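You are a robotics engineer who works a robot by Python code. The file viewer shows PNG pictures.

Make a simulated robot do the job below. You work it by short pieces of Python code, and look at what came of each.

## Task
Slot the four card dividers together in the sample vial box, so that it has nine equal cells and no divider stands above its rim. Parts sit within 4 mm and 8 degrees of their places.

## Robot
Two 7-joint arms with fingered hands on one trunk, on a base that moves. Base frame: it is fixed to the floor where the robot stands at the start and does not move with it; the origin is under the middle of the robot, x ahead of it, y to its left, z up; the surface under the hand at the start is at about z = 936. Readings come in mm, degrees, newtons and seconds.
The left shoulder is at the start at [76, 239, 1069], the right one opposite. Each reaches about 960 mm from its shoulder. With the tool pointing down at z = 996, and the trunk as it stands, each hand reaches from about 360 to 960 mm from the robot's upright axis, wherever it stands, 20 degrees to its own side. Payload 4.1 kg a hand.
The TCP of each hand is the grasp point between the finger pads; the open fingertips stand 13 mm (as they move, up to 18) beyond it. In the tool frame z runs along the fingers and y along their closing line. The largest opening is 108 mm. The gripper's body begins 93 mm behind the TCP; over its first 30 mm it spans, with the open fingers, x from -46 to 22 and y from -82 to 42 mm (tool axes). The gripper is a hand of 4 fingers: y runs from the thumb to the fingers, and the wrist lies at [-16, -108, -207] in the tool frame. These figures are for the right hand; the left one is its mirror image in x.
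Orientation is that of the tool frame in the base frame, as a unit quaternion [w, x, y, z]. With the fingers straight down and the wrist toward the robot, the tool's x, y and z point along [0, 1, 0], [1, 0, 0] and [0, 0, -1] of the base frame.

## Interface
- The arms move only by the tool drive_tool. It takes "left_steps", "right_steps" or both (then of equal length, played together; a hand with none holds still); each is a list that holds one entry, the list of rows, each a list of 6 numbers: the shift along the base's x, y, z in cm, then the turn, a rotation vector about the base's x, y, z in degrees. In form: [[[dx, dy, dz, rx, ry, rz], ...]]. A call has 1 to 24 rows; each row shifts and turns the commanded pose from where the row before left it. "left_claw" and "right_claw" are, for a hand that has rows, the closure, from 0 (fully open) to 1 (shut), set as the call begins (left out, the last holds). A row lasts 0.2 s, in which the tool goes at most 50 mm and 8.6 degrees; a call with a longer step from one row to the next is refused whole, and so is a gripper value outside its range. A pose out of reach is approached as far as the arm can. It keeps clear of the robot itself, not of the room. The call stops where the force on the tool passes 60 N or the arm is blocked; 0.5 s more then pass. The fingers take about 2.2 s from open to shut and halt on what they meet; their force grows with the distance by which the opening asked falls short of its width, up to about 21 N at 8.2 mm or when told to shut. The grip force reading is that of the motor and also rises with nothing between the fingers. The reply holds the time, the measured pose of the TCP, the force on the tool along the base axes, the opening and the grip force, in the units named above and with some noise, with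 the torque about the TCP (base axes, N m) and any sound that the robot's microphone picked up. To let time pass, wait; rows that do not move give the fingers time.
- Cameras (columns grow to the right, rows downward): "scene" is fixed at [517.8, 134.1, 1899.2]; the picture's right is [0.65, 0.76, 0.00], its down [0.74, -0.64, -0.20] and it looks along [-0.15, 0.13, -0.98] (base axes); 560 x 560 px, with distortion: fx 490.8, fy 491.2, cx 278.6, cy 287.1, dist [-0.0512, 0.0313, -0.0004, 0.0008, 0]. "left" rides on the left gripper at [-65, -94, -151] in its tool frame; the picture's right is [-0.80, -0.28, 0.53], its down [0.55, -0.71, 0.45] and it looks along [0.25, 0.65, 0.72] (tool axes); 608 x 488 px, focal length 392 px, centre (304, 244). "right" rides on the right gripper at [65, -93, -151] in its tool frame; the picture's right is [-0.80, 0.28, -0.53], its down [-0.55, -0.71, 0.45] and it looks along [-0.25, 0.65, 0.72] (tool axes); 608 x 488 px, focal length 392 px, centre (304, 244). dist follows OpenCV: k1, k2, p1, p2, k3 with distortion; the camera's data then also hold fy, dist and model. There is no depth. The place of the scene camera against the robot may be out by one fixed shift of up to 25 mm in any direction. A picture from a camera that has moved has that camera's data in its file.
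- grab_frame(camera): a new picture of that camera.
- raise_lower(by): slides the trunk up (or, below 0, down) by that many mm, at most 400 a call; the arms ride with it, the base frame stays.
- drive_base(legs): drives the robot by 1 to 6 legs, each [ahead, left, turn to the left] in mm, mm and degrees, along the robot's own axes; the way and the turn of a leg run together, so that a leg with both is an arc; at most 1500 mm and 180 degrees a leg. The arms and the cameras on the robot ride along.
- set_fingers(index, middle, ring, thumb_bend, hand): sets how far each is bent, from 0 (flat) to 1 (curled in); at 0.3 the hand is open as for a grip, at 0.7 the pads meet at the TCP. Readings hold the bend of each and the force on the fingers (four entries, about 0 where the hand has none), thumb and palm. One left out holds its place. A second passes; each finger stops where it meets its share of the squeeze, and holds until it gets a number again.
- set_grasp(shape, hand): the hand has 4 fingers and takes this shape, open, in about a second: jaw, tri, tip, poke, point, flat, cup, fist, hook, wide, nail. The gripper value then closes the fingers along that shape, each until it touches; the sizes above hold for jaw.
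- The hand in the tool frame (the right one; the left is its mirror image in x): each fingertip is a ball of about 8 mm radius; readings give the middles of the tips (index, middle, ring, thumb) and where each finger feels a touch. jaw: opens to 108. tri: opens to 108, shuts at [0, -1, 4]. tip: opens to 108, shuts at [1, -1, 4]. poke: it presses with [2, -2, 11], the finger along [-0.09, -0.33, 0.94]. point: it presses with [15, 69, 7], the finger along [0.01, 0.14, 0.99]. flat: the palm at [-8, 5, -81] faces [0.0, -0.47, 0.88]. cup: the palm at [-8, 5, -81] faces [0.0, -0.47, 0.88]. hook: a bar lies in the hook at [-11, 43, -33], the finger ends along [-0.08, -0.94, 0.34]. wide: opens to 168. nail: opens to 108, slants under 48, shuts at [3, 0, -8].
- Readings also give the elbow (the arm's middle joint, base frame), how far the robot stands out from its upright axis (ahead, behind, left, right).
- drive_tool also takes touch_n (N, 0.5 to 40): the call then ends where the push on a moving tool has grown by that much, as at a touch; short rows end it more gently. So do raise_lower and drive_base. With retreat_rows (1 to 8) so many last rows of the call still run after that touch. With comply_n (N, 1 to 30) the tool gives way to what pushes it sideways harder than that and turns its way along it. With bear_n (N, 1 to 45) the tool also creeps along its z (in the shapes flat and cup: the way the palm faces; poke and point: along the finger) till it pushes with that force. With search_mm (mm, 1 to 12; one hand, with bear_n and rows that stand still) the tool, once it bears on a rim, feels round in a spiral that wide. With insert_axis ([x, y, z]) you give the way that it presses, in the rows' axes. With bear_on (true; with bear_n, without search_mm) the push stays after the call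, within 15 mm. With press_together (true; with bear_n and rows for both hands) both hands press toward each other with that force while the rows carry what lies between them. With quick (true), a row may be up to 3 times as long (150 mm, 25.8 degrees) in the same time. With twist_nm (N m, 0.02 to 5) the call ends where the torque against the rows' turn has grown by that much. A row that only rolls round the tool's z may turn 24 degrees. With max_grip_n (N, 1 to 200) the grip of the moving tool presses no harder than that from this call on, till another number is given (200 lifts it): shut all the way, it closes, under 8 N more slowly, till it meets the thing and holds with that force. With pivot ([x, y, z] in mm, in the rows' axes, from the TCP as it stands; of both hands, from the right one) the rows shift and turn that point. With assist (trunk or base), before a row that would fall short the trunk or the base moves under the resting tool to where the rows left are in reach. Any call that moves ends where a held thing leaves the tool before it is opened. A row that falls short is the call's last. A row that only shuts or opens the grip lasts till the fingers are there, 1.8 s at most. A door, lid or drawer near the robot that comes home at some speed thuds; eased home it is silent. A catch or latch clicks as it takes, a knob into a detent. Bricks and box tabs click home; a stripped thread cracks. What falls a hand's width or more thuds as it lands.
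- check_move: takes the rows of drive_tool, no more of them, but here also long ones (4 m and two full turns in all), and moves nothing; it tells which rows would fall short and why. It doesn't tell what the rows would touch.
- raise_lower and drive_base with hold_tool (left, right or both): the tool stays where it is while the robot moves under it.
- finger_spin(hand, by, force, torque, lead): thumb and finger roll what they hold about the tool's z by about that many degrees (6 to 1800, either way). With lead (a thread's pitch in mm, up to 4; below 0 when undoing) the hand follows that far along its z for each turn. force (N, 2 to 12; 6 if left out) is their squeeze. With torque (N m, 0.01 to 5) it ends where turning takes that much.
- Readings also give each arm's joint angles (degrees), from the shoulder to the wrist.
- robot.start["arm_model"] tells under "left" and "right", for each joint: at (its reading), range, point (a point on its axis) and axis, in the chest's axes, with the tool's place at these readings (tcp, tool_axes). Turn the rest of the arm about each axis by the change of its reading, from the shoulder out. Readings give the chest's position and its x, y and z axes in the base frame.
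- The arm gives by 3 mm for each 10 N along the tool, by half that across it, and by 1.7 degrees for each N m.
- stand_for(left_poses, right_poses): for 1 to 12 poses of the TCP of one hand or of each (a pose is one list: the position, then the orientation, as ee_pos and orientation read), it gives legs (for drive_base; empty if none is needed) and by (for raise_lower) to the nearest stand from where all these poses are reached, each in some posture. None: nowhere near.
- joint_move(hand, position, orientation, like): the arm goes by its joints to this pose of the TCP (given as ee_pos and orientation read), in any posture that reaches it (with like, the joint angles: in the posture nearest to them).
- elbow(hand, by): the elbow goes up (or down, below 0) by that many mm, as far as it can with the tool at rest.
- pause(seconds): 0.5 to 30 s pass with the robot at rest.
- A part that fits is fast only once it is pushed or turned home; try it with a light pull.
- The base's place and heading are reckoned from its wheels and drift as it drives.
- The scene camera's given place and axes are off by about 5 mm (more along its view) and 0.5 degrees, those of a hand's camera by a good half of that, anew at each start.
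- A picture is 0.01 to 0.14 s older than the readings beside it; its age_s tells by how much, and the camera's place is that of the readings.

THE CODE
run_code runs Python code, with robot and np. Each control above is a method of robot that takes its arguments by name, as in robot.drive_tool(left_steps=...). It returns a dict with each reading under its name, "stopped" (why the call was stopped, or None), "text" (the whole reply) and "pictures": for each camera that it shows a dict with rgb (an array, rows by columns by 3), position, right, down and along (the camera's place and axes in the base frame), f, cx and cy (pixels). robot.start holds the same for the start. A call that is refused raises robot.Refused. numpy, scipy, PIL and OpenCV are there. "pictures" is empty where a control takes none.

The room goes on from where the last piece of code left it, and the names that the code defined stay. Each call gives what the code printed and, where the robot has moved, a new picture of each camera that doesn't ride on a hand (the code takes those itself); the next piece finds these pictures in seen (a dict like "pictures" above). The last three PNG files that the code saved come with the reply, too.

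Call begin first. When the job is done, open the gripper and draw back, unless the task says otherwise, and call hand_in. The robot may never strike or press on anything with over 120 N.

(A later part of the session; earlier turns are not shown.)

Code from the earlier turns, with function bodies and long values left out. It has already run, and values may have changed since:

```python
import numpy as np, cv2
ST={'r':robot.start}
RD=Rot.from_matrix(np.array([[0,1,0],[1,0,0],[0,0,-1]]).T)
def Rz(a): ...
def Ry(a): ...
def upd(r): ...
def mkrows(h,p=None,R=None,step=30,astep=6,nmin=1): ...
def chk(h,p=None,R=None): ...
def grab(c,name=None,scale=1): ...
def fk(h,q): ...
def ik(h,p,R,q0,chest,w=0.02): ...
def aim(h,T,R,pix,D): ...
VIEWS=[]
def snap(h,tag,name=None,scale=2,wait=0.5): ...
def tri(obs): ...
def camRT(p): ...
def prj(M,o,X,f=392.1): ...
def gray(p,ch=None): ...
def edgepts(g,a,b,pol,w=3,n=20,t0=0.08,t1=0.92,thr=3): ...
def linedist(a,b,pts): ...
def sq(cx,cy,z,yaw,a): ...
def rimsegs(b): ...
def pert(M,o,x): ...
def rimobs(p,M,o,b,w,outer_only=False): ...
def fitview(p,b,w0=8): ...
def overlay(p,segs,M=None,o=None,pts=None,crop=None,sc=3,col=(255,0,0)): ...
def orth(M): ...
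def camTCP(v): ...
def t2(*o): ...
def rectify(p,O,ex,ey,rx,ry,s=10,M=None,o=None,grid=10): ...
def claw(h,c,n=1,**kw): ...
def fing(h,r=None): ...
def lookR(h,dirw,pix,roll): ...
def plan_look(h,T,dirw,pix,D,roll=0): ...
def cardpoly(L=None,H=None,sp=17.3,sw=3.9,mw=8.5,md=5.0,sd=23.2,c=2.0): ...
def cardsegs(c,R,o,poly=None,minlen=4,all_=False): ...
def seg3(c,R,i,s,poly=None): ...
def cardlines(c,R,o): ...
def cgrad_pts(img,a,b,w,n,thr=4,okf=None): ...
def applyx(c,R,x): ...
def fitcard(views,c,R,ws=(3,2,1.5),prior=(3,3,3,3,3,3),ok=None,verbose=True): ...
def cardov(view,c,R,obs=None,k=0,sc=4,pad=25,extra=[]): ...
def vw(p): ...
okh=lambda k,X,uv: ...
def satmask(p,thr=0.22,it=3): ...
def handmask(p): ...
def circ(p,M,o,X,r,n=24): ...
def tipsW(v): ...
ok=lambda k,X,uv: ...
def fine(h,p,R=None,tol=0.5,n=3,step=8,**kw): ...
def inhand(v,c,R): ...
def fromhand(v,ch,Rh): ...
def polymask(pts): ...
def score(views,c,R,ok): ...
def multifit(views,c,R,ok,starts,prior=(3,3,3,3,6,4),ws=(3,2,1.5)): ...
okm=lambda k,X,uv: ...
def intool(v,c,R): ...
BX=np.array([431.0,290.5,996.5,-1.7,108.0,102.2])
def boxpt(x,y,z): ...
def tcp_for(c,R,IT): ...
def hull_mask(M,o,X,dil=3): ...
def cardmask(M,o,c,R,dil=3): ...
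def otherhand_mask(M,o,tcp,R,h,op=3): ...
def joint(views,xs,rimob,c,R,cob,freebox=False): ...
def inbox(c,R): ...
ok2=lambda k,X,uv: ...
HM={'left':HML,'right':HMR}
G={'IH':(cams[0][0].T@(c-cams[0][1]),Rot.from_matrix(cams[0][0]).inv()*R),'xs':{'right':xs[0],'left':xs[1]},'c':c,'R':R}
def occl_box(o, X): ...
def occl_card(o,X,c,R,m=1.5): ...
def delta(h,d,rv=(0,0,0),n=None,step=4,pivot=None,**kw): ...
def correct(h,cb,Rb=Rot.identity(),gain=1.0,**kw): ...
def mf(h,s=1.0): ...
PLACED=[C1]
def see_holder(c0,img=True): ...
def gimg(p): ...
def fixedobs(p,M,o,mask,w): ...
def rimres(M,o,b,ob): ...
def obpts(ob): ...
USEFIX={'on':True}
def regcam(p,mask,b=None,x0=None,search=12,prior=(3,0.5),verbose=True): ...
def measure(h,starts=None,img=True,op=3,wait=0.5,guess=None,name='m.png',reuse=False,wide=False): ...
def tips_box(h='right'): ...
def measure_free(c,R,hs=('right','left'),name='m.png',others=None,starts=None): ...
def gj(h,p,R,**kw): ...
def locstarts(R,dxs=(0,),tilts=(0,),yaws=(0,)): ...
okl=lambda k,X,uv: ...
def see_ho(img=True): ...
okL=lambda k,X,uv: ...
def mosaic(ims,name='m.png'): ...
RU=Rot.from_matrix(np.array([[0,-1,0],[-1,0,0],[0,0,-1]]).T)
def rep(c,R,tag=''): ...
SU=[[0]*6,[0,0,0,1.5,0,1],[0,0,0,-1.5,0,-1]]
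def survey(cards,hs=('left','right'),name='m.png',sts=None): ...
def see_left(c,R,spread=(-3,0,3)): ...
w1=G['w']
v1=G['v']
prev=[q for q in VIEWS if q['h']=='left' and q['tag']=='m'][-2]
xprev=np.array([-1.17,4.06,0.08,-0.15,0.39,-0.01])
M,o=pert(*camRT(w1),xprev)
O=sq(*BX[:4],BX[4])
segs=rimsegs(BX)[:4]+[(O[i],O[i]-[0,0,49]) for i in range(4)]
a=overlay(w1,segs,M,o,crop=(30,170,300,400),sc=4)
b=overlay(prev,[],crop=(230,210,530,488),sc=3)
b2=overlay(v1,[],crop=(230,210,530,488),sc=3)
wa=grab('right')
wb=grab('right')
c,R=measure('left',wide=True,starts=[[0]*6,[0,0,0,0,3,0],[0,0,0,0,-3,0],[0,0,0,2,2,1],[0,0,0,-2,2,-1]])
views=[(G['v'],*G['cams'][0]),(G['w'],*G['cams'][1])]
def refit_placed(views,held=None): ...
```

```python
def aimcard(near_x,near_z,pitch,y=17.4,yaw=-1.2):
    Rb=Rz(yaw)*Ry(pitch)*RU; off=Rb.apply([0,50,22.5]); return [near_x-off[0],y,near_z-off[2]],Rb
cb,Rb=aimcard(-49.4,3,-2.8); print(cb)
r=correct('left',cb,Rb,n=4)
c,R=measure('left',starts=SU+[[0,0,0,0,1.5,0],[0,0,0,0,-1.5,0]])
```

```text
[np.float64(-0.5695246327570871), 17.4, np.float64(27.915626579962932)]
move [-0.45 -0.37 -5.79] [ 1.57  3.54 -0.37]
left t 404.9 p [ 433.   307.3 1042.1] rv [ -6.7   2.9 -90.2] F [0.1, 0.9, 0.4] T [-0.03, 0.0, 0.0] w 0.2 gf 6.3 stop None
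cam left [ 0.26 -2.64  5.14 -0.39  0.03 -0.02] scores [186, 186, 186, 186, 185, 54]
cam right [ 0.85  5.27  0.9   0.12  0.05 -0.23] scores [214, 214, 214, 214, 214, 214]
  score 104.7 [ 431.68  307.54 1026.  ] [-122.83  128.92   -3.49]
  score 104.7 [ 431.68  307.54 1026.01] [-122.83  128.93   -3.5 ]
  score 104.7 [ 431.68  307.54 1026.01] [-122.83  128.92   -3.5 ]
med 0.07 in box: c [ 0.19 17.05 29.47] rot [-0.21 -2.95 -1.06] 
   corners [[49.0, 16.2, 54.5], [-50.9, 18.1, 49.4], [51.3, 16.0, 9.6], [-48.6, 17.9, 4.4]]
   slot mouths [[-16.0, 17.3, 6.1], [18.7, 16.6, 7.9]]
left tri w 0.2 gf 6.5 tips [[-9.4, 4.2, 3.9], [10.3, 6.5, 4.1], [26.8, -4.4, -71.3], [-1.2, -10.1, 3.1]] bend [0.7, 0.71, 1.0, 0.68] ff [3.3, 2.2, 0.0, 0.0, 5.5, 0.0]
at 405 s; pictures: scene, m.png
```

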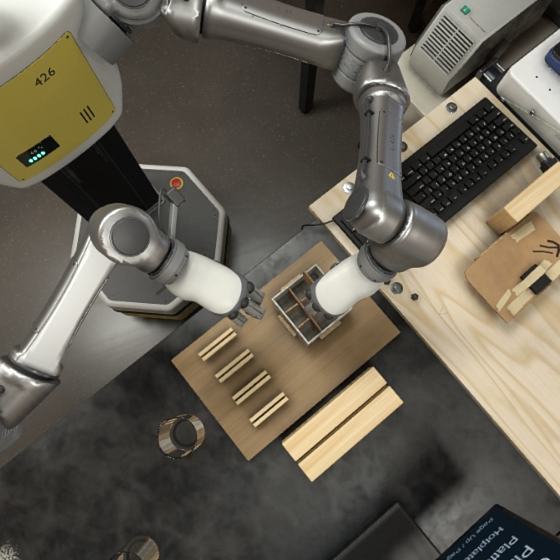

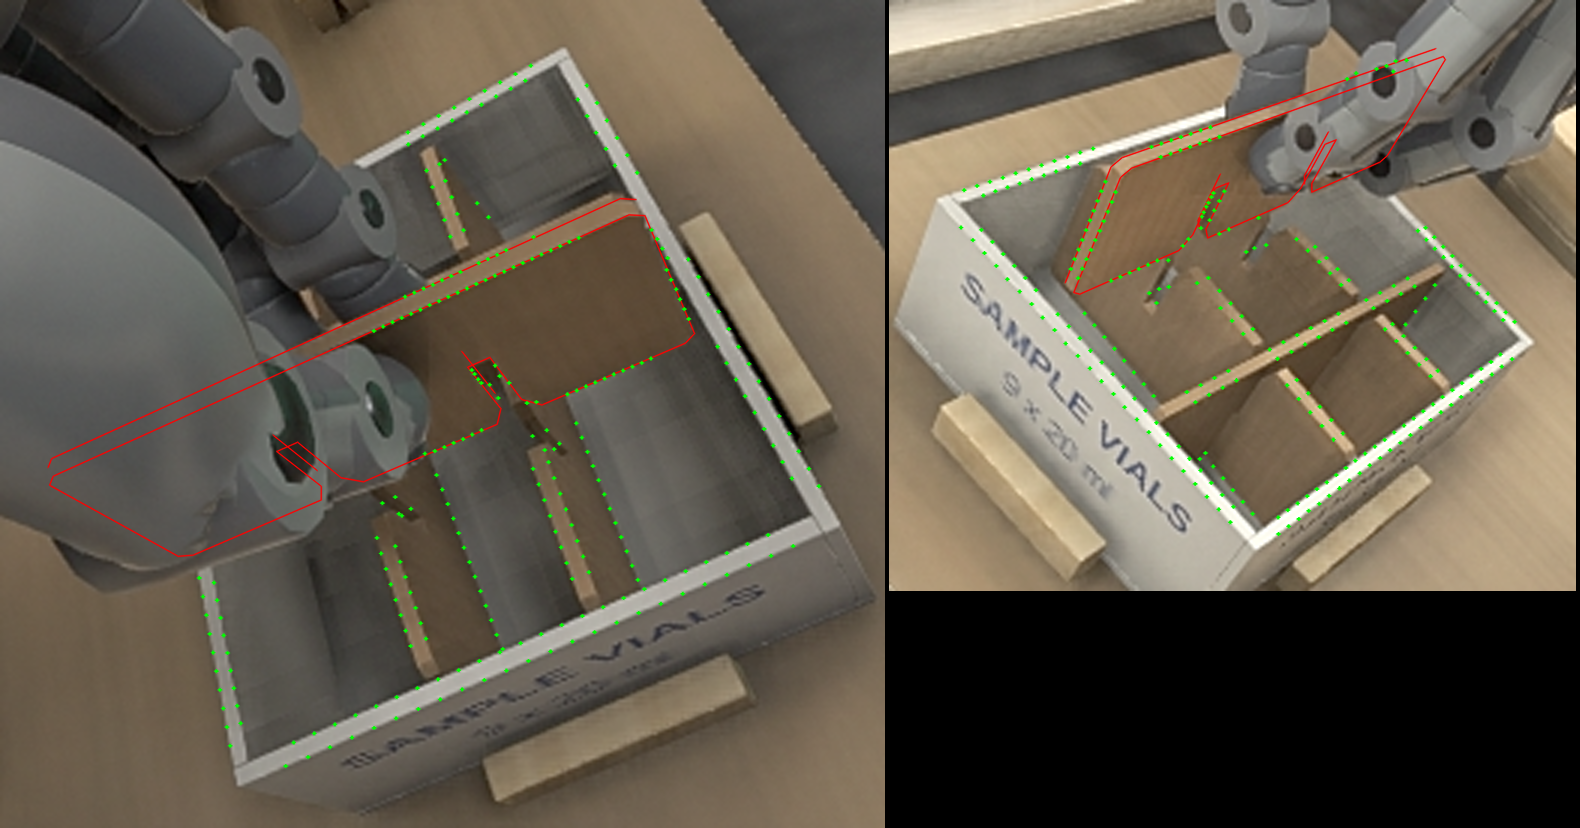

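```python
r=delta('left',[-0.9,0.2,-6.6],step=1,touch_n=1.8); mf('left')
c,R=measure('left',starts=SU,img=False)
```

```text
left t 407.3 p [ 432.2  307.6 1036.6] rv [ -6.7   2.9 -90.2] F [0.5, 0.1, 0.1] T [0.0, -0.01, 0.03] w 0.2 gf 6.5 stop None
meanF [0.25, 0.02, 0.11] p [431.8, 307.8, 1036.6]
cam left [-0.46 -3.76  5.21 -0.39 -0.   -0.01] scores [176, 176, 176, 176, 96, 93]
cam right [ 0.84  5.27  0.94  0.13  0.05 -0.24] scores [210, 210, 210, 210, 210, 210]
  score 117.4 [ 429.72  307.64 1019.08] [-122.65  129.91   -3.33]
  score 117.4 [ 429.72  307.64 1019.08] [-122.65  129.92   -3.33]
  score 117.4 [ 429.72  307.64 1019.08] [-122.65  129.92   -3.34]
med 0.07 in box: c [-1.77 17.1  22.52] rot [-0.57 -2.48 -1.57] 
   corners [[47.2, 16.0, 47.2], [-52.7, 18.7, 42.8], [49.1, 15.5, 2.2], [-50.7, 18.2, -2.1]]
   slot mouths [[-18.2, 17.3, -0.7], [16.6, 16.4, 0.8]]
left tri w 0.3 gf 6.9 tips [[-9.4, 4.2, 3.9], [10.3, 6.5, 4.1], [26.8, -4.4, -71.3], [-1.2, -10.1, 3.1]] bend [0.7, 0.71, 1.0, 0.68] ff [3.5, 2.3, 0.0, 0.1, 5.8, 0.0]
at 409 s; pictures: scene
```

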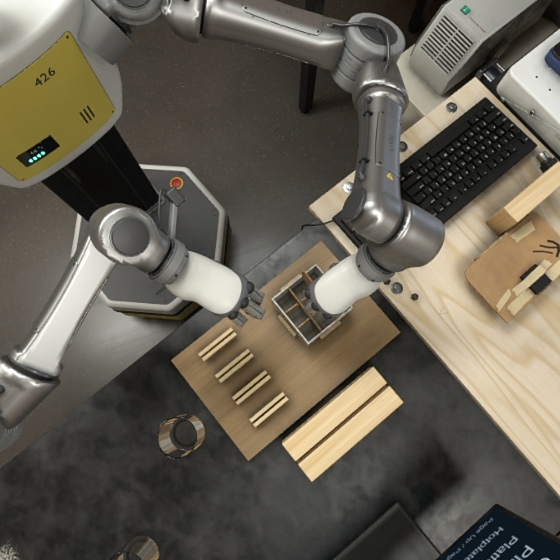

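```python
r=correct('left',[-0.4,17.35,18.8],Rz(-1.2)*Ry(-0.3)*RU,n=6,touch_n=1.8); mf('left')
c,R=measure('left',starts=SU+[[0,0,0,0,1.5,0],[0,0,0,0,-1.5,0]])
```

```text
move [ 2.02  0.04 -3.85] [0.65 2.15 0.37]
left t 410.5 p [ 433.6  306.7 1032.7] rv [ -7.9   5.  -89.8] F [-0.1, -0.6, -0.3] T [0.01, 0.0, 0.0] w 0.3 gf 7.0 stop None
meanF [0.32, -0.01, -0.09] p [433.6, 306.9, 1031.9]
cam left [-0.31 -2.95  5.17 -0.32  0.03 -0.06] scores [183, 183, 183, 128, 97, 86]
cam right [ 0.78  5.24  0.91  0.11  0.08 -0.21] scores [208, 208, 208, 208, 208, 208]
  score 109.1 [ 431.2   307.86 1015.42] [ 123.63 -130.69   -0.63]
  score 109.1 [ 431.2   307.85 1015.41] [ 123.62 -130.7    -0.64]
  score 109.1 [ 431.2   307.86 1015.41] [ 123.62 -130.69   -0.65]
med 0.07 in box: c [-0.31 17.35 18.88] rot [ 0.19  0.34 -1.48] 
   corners [[49.8, 16.0, 41.1], [-50.2, 18.6, 41.7], [49.5, 16.1, -3.9], [-50.4, 18.7, -3.3]]
   slot mouths [[-17.8, 17.9, -3.5], [17.0, 17.0, -3.7]]
left tri w 0.3 gf 7.1 tips [[-9.4, 4.2, 3.9], [10.3, 6.5, 4.1], [26.8, -4.4, -71.3], [-1.2, -10.1, 3.1]] bend [0.7, 0.71, 1.0, 0.68] ff [3.5, 2.5, 0.0, 0.0, 5.9, 0.1]
at 412 s; pictures: scene, m.png
```

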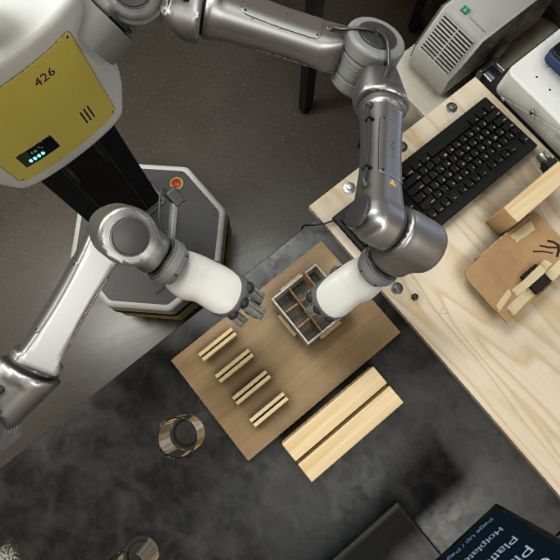

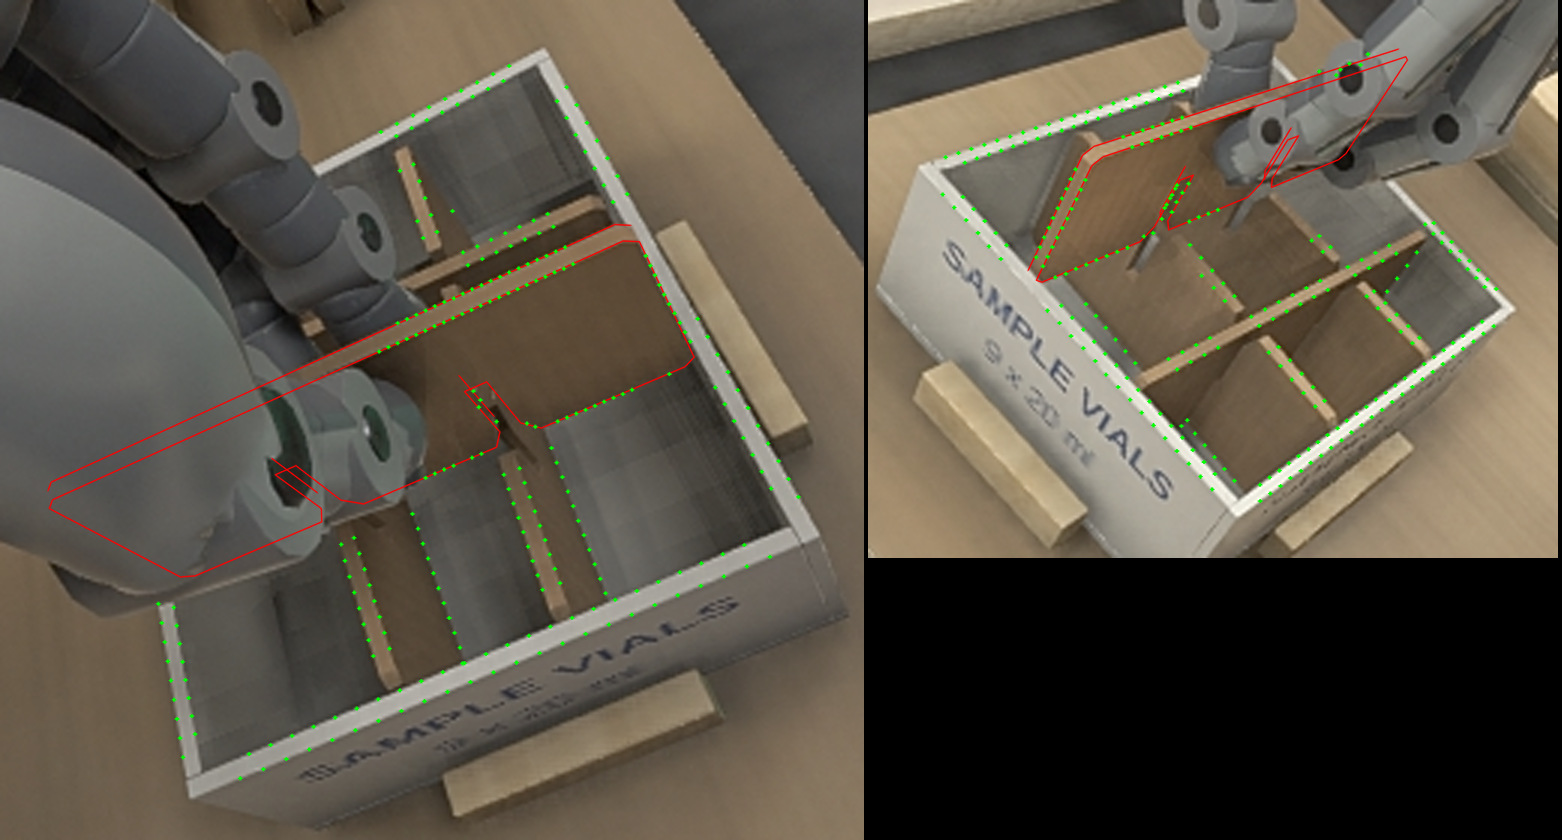

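```python
r=delta('left',[0.6,0,-18],step=1,touch_n=1.8); mf('left')
c,R=measure('left',starts=SU)
```

```text
left t 416.3 p [ 434.5  305.7 1015.6] rv [ -7.8   5.  -89.8] F [-0.3, -0.3, 0.1] T [0.02, 0.0, 0.0] w 0.3 gf 6.4 stop None
meanF [-0.03, 0.16, -0.07] p [434.5, 305.7, 1015.7]
cam left [-0.9  -4.25  4.07 -0.34  0.11  0.06] scores [147, 147, 147, 126, 98, 40]
cam right [ 0.44  4.58  0.73  0.02  0.15 -0.26] scores [171, 171, 171, 171, 171, 171]
  score 89.5 [431.74 307.63 998.28] [ 123.6  -130.84   -0.36]
  score 89.4 [431.74 307.64 998.28] [ 123.62 -130.83   -0.37]
  score 85.9 [431.58 307.78 998.51] [-123.74  130.34   -0.15]
med 0.07 in box: c [ 0.24 17.14  1.75] rot [ 0.13  0.14 -1.54] 
   corners [[50.3, 15.7, 24.1], [-49.7, 18.4, 24.4], [50.2, 15.9, -20.9], [-49.8, 18.5, -20.6]]
   slot mouths [[-17.2, 17.7, -20.7], [17.6, 16.7, -20.8]]
left tri w 0.3 gf 7.0 tips [[-9.4, 4.2, 3.9], [10.3, 6.5, 4.1], [26.8, -4.4, -71.3], [-1.2, -10.1, 3.1]] bend [0.7, 0.71, 1.0, 0.68] ff [3.5, 2.5, 0.1, 0.0, 5.9, 0.1]
at 418 s; pictures: scene, m.png
```

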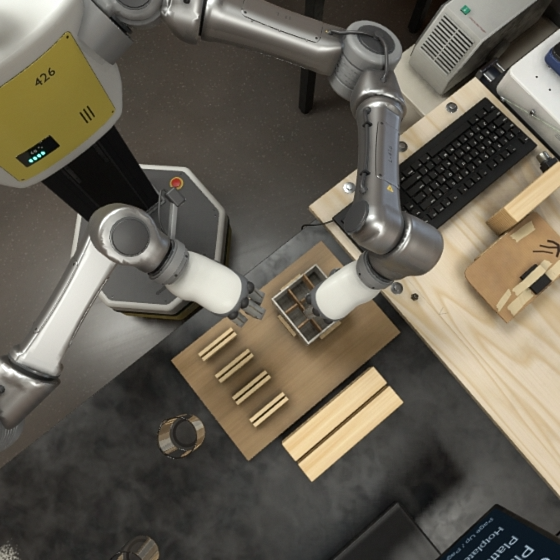

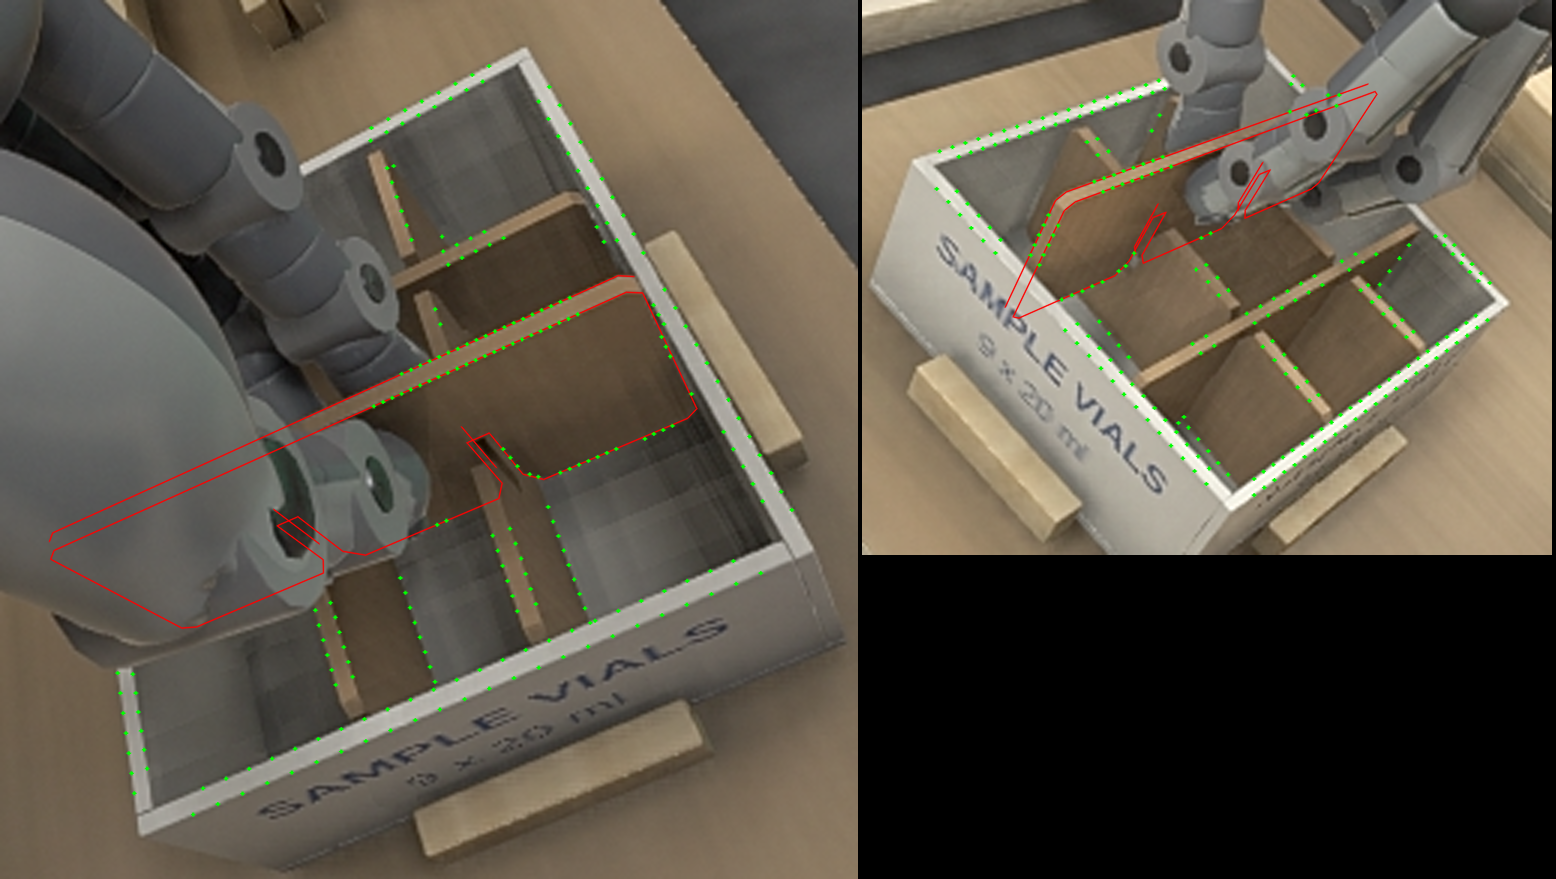

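```python
r=delta('left',[0.3,0,-11],step=0.6,touch_n=2.2); mf('left')
USEFIX['on']=False
c,R=measure('left',starts=SU+[[0,0,0,0,2,0],[0,0,0,0,-2,0]])
USEFIX['on']=True
```

```text
left t 422.1 p [ 433.3  306.3 1004.8] rv [ -7.8   5.  -89.8] F [0.9, 0.4, 0.4] T [-0.01, -0.02, 0.03] w 0.0 gf 7.5 stop None
meanF [-0.24, -0.04, 0.44] p [433.3, 306.3, 1004.8]
cam left [ 0.19 -2.74  5.21 -0.39 -0.14  0.06] scores [108, 108, 108, 108, 60, 31]
cam right [ 0.83  4.3   0.7  -0.02  0.09 -0.3 ] scores [123, 123, 123, 123, 123, 123]
  score 78.4 [430.83 308.02 987.85] [-1.2259e+02  1.3115e+02 -2.0000e-02]
  score 78.4 [430.83 308.02 987.86] [-1.2259e+02  1.3114e+02 -3.0000e-02]
  score 77.7 [430.84 308.03 987.86] [-1.2259e+02  1.3113e+02 -3.0000e-02]
med 0.06 in box: c [-0.69 17.49 -8.66] rot [ 0.26 -0.4  -2.17] 
   corners [[49.1, 15.5, 14.2], [-50.8, 19.3, 13.5], [49.4, 15.7, -30.8], [-50.5, 19.5, -31.5]]
   slot mouths [[-17.9, 18.3, -31.3], [16.9, 16.9, -31.0]]
left tri w 0.0 gf 7.2 tips [[-9.4, 4.2, 3.9], [10.3, 6.5, 4.1], [26.8, -4.4, -71.3], [-1.2, -10.1, 3.1]] bend [0.7, 0.71, 1.0, 0.68] ff [3.7, 2.4, 0.1, 0.0, 5.9, 0.1]
at 424 s; pictures: scene, m.png
```

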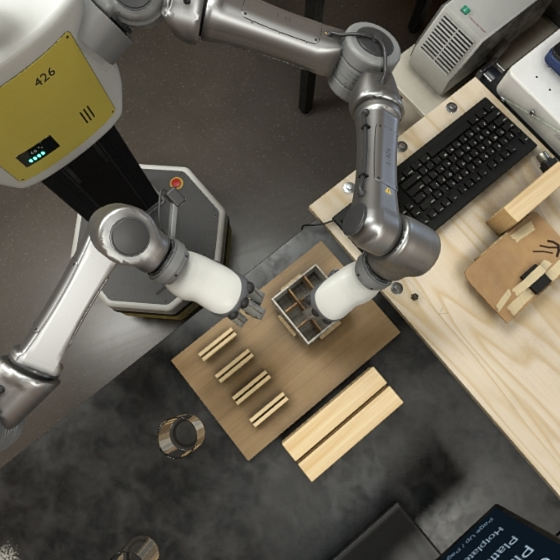

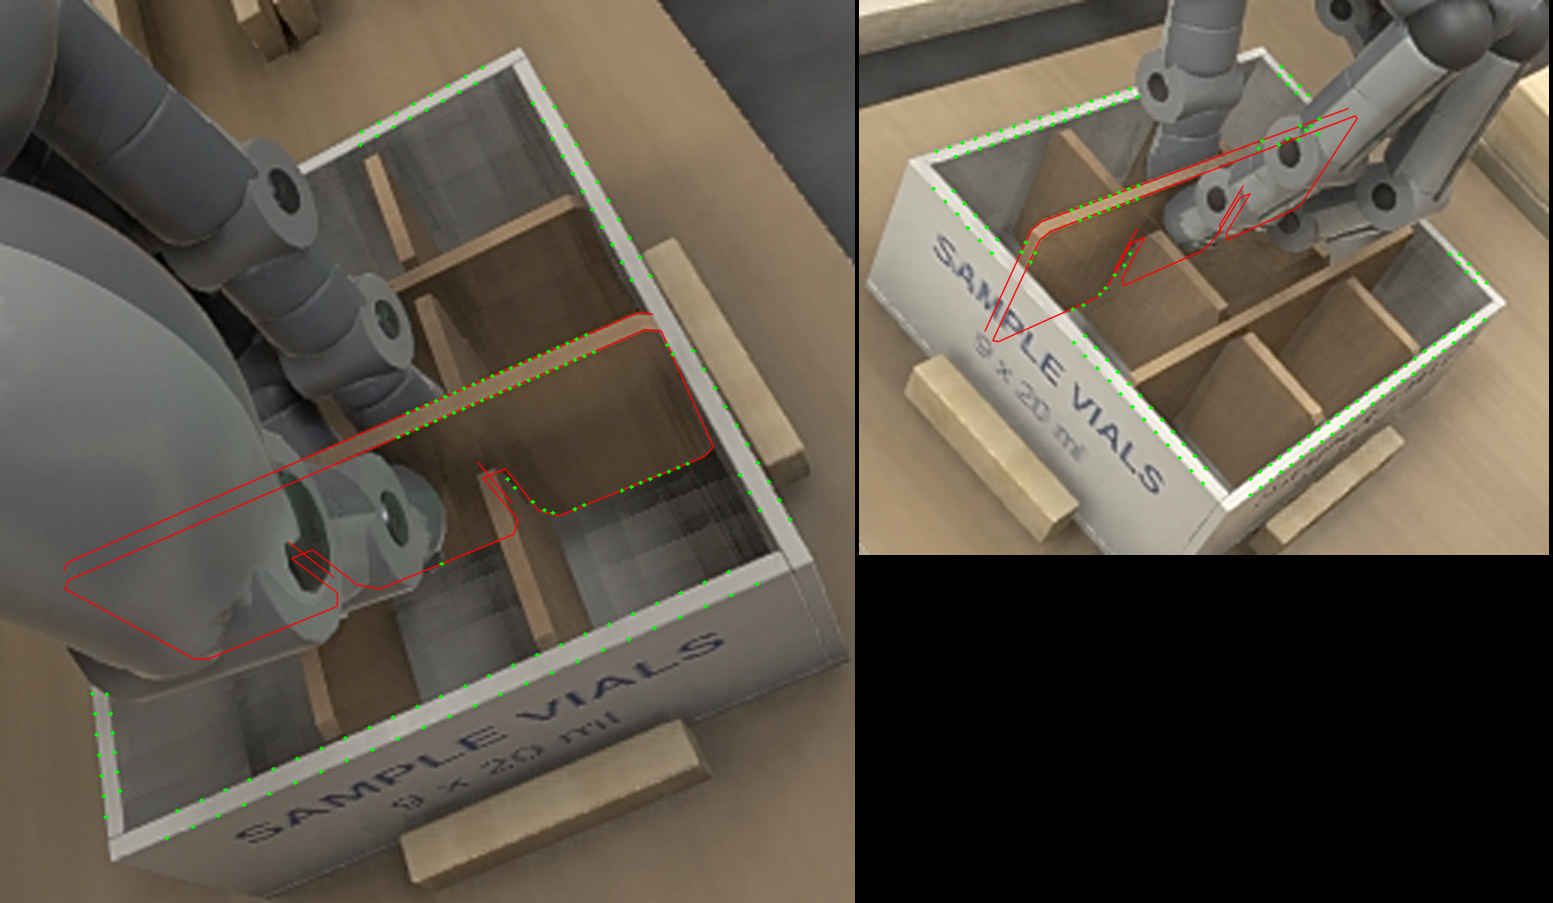

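```python
r=delta('left',[0.4,-0.2,-4.5],[0,0,1.3],n=7,touch_n=1.6); mf('left'); fing('left'); print(ST['r'].get('left_touch'))
r=claw('left',1.0,3,max_grip_n=1.5); r=claw('left',0.92,3); fing('left'); mf('left'); print(ST['r'].get('left_touch'))
wa=grab('right'); va=grab('left')
mosaic([overlay(va,[],crop=(230,210,530,488),sc=3),overlay(wa,segs,*pert(*camRT(wa),G['xs']['right']),crop=(30,170,280,400),sc=4)])
```

```text
left t 425.6 p [ 434.9  305.7 1001.7] rv [ -8.1   4.9 -88.8] F [-0.8, -0.5, 0.8] T [-0.01, 0.01, -0.01] w 0.0 gf 7.4 stop None
meanF [-0.57, -0.14, 0.03] p [434.9, 305.7, 1001.7]
left tri w 0.0 gf 7.0 tips [[-9.4, 4.2, 3.9], [10.3, 6.5, 4.1], [26.8, -4.4, -71.3], [-1.2, -10.1, 3.1]] bend [0.7, 0.71, 1.0, 0.68] ff [3.7, 2.4, 0.0, 0.0, 5.9, 0.1]
[[-9.4, -2.2, 4.0], [10.0, -0.2, 2.5], None, [-1.0, -4.5, 2.7]]
left tri w 7.4 gf 0.1 tips [[-10.6, 10.6, 3.4], [8.6, 12.8, 3.4], [26.7, -8.0, -62.4], [0.3, -12.6, 2.9]] bend [0.68, 0.67, 0.97, 0.67] ff [0.0, 0.2, 0.0, 0.0, 0.0, 0.1]
meanF [0.01, 0.1, 0.01] p [435.0, 305.7, 1001.7]
[[-9.3, -2.1, 4.2], [9.7, -0.1, 4.3], None, [-0.6, -4.2, 4.8]]
at 430 s; pictures: scene, m.png
```

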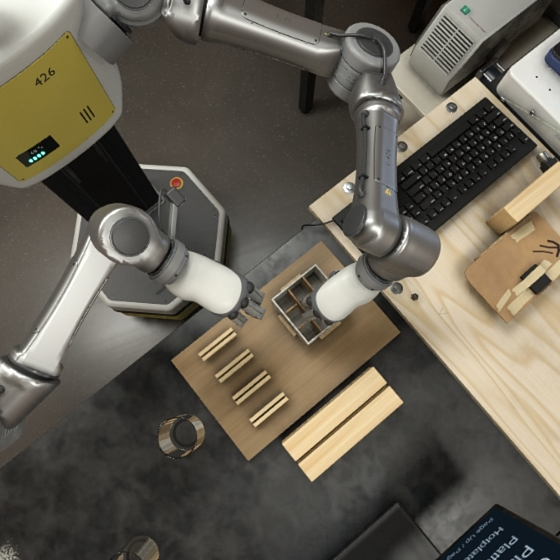

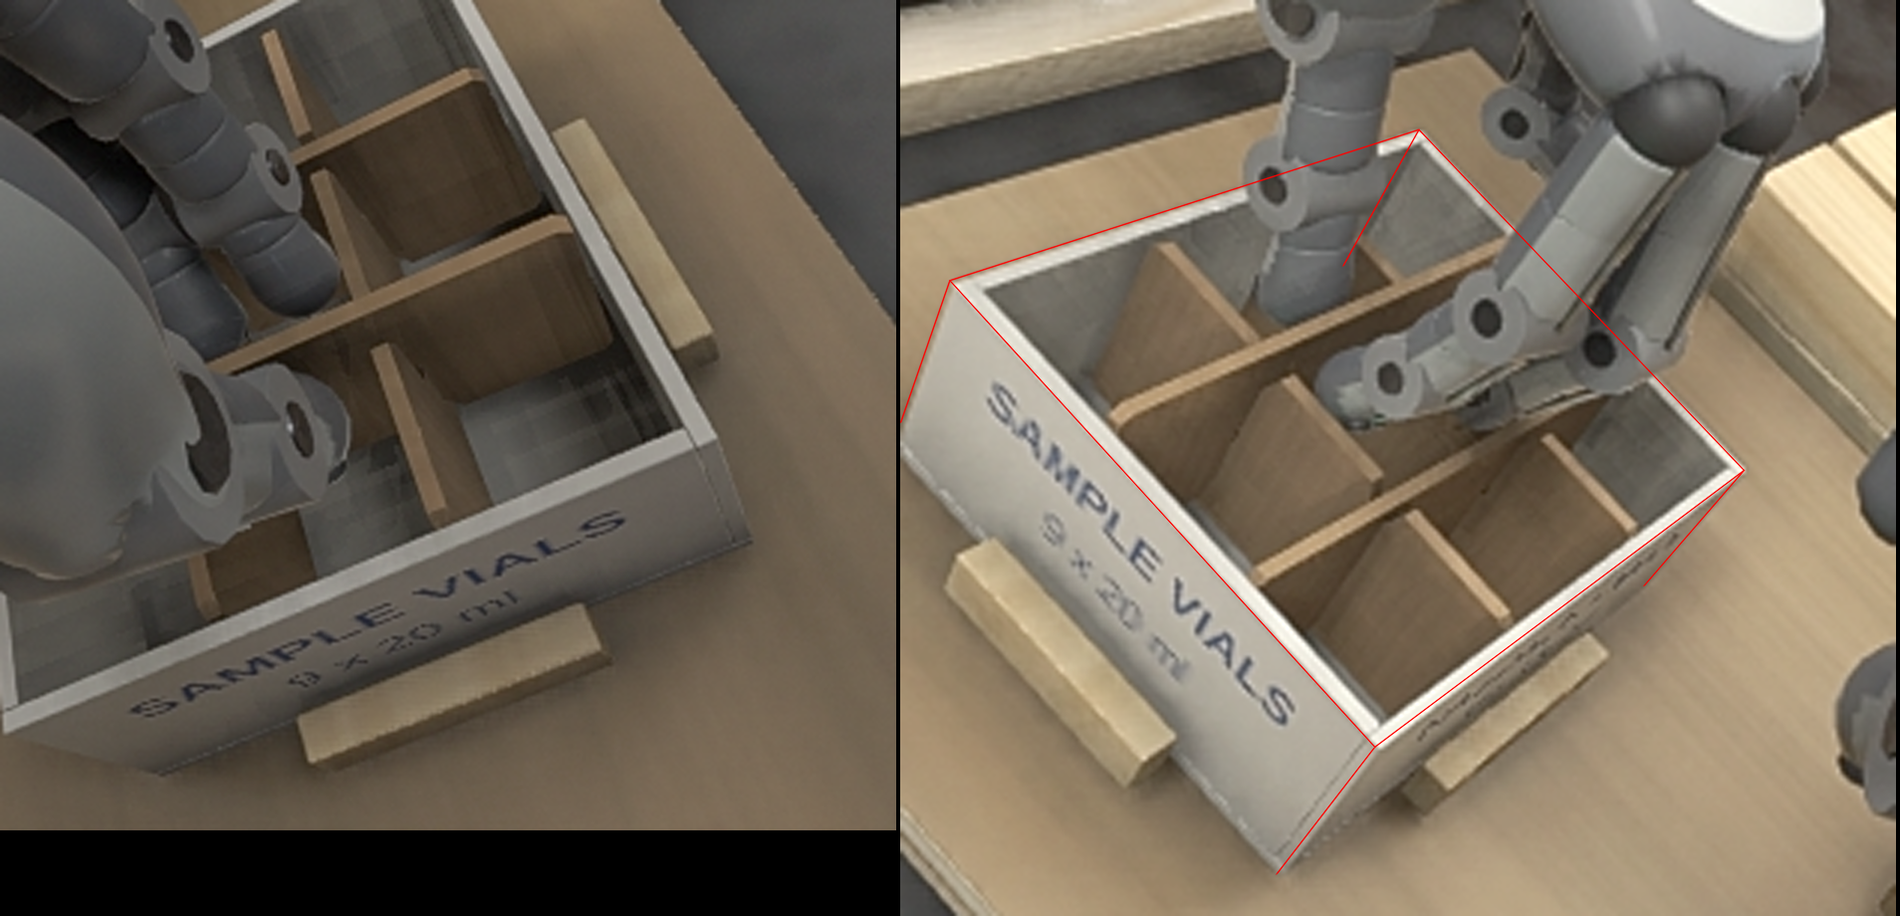

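```python
r=delta('left',[0,0,20],step=3); r=delta('left',[20,0,50],step=10)
cards=PLACED+[(boxpt(-0.3,17.3,-13.5),Rz(-1.7-1)*RU)]
cards[0]=(boxpt(-17.3,0.4,-23.5),Rz(-1.7)); cards[1]=(boxpt(17.2,-0.4,-23.5),Rz(-1.7))
cards=survey(cards)
```

```text
left t 431.9 p [ 433.6  306.5 1020.4] rv [ -8.    4.8 -88.9] F [0.2, 0.5, 0.0] T [-0.01, 0.0, 0.03] w 7.7 gf 0.1 stop None
left t 433.5 p [ 452.8  306.  1070.6] rv [ -7.9   4.8 -88.3] F [0.0, 0.1, -0.1] T [-0.01, 0.03, -0.01] w 7.7 gf 0.1 stop None
cam left [-0.38 -3.4   5.05 -0.23  0.08  0.23] scores [148, 148, 148, 148, 148, 96]
cam right [-0.66  3.54  0.24 -0.17  0.26 -0.17] scores [181, 181, 181, 181, 181, 181]
  score 130.9 [413.79 290.96 973.01] [ 0.14  0.13 -2.47]
  score 130.7 [413.81 290.96 973.  ] [ 0.16  0.1  -2.46]
  score 128.1 [413.8  291.02 973.01] [ 0.13  0.12 -2.48]
card 0 in box: c [-17.21  -0.05 -23.49] rot [ 0.14  0.13 -0.77] 
   corners [[-17.9, -50.0, -46.1], [-16.6, 50.0, -45.9], [-17.8, -50.1, -1.1], [-16.5, 49.9, -0.9]]
  score 106.6 [448.51 289.06 973.06] [ 0.05  0.09 -1.82]
  score 105.7 [448.52 289.09 973.06] [ 0.08  0.09 -1.8 ]
  score 105.7 [448.52 289.09 973.06] [ 0.08  0.09 -1.8 ]
card 1 in box: c [ 17.55  -0.92 -23.44] rot [ 0.05  0.09 -0.12] 
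   corners [[17.4, -50.9, -46.0], [17.6, 49.1, -45.9], [17.5, -50.9, -1.0], [17.7, 49.1, -0.9]]
  score 115.1 [430.79 272.51 973.01] [-124.42  129.93    0.37]
  score 115.1 [430.79 272.51 973.01] [-124.42  129.93    0.37]
  score 115.1 [430.79 272.51 973.01] [-124.42  129.93    0.37]
card 2 in box: c [  0.32 -17.99 -23.49] rot [ 0.24  0.1  -0.78] 
   corners [[50.4, -18.8, -1.1], [-49.6, -17.4, -0.9], [50.3, -18.6, -46.1], [-49.7, -17.2, -45.9]]
   slot mouths [[-17.1, -17.7, -46.0], [17.7, -18.1, -46.0]]
  score 90.0 [431.76 307.16 980.05] [ 124.15 -130.04    0.18]
  score 89.6 [431.74 307.15 980.07] [ 124.15 -129.99    0.13]
  score 86.5 [431.71 307.09 980.18] [ 124.31 -129.88    0.84]
card 3 in box: c [  0.26  16.67 -16.45] rot [-0.23  0.06 -0.95] 
   corners [[50.3, 15.9, 6.0], [-49.7, 17.6, 6.1], [50.2, 15.8, -39.0], [-49.8, 17.4, -38.9]]
   slot mouths [[-17.2, 16.9, -38.9], [17.6, 16.3, -39.0]]
at 434 s; pictures: scene, m.png
```

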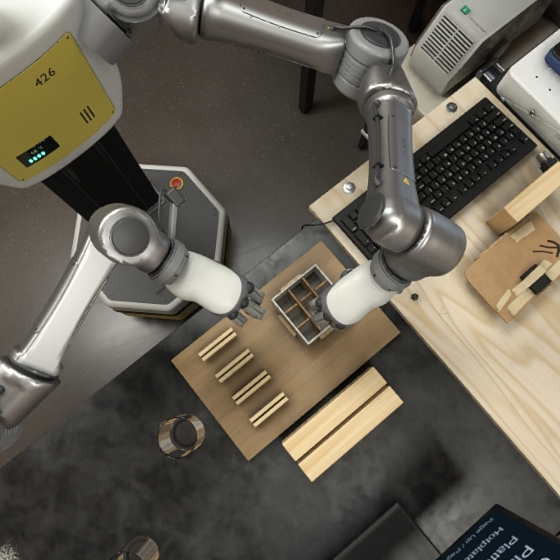

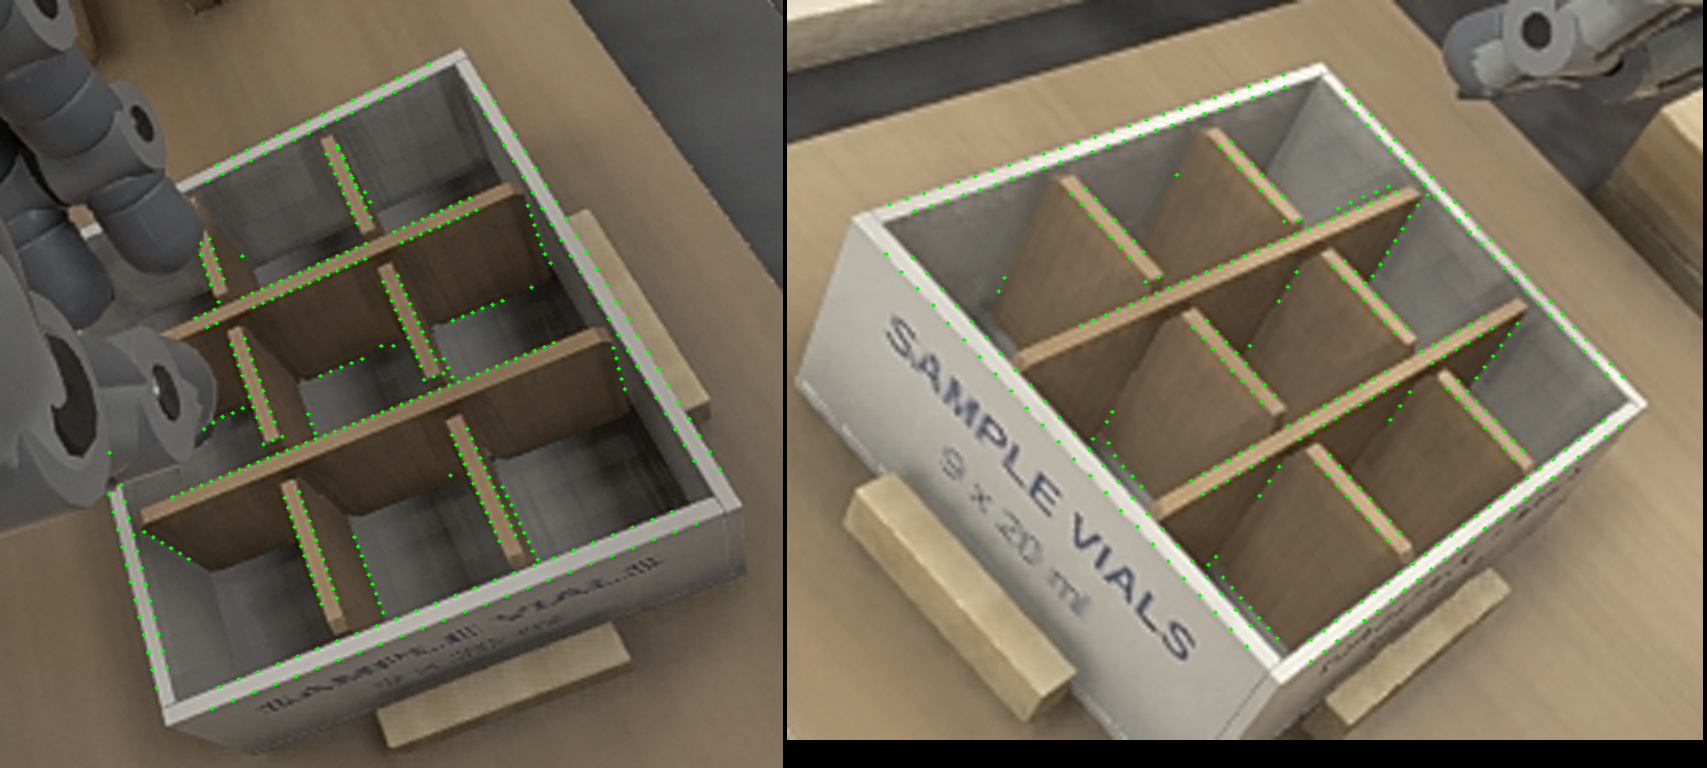

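```python
PLACED[:]=cards
RP=Rz(-91.7)*RD
r=gj('left',[433,308,1075],RP,step=10)
r=upd(robot.set_grasp(shape='poke',hand='left')); fing('left')
r=gj('left',[433,308,1035],RP,step=6)
def look_tip(name='m.png'):
    v=snap('left','p'); w=dict(grab('right')); w['h']='right'
    x1,ob1=regcam(v,HM['left'],x0=G['xs']['left'],search=8); M,o=pert(*camRT(v),x1)
    M2,o2=pert(*camRT(w),G['xs']['right']); x2,ob2=regcam(w,HM['right']|otherhand_mask(M2,o2,v['tcp'],v['R'],'left'),x0=G['xs']['right'],search=8); M2,o2=pert(*camRT(w),x2)
    G['cams']=[(M,o),(M2,o2)]; T=tips_box('left'); print('tips in box',T.round(1).tolist())
    Tw=BX[:3]+Rz(BX[3]).apply(T[0]); c,R=PLACED[3]; ln=[(c+R.apply([0,-50,-22.5]),c+R.apply([0,50,-22.5]))]
    mosaic([overlay(v,circ(v,M,o,Tw,8)+ln,M,o,crop=(230,210,530,488),sc=3),overlay(w,circ(w,M2,o2,Tw,8)+ln,M2,o2,crop=(30,130,290,390),sc=4)],name)
    return v,w,T
v,w,T=look_tip()
```

```text
left t 435.0 p [ 434.3  309.  1074.3] rv [  0.2  -0.2 -91.5] F [0.1, 0.5, -0.1] T [0.01, 0.02, 0.03] w 7.7 gf 0.1 stop None
    [61.3, 55.4, -39.6, 102.7, 105.0, -80.0, -35.4] elbow [186.9, 617.9, 1194.7] chest z 1243.1
left poke w 0.1 gf 0.1 tips [[-2.1, 4.7, 5.4], [10.6, -4.8, -44.8], [27.0, -7.9, -53.0], [-5.6, -0.8, -39.8]] bend [0.68, 0.9, 0.91, 1.0] ff [0.0, 0.0, 0.1, 0.0, 0.0, 0.1]
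left t 438.4 p [ 434.1  307.2 1034.2] rv [ -0.1   0.1 -92.1] F [1.0, -1.2, -0.5] T [0.02, -0.02, 0.03] w 0.1 gf 0.1 stop None
    [57.9, 54.4, -40.8, 102.8, 102.6, -78.0, -37.7] elbow [182.2, 619.5, 1177.9] chest z 1243.1
cam left [-0.97 -3.45  4.18 -0.3   0.09  0.24] scores [200, 200, 200, 200, 200, 112]
cam right [-0.58  3.97  0.34 -0.1   0.26 -0.13] scores [242, 242, 242, 242, 242, 242]
tips in box [[-2.5, 12.5, 34.0], [11.0, 16.4, 88.7], [27.3, 20.0, 96.5], [-5.7, 15.9, 81.5]]
at 439 s; pictures: scene, m.png
```

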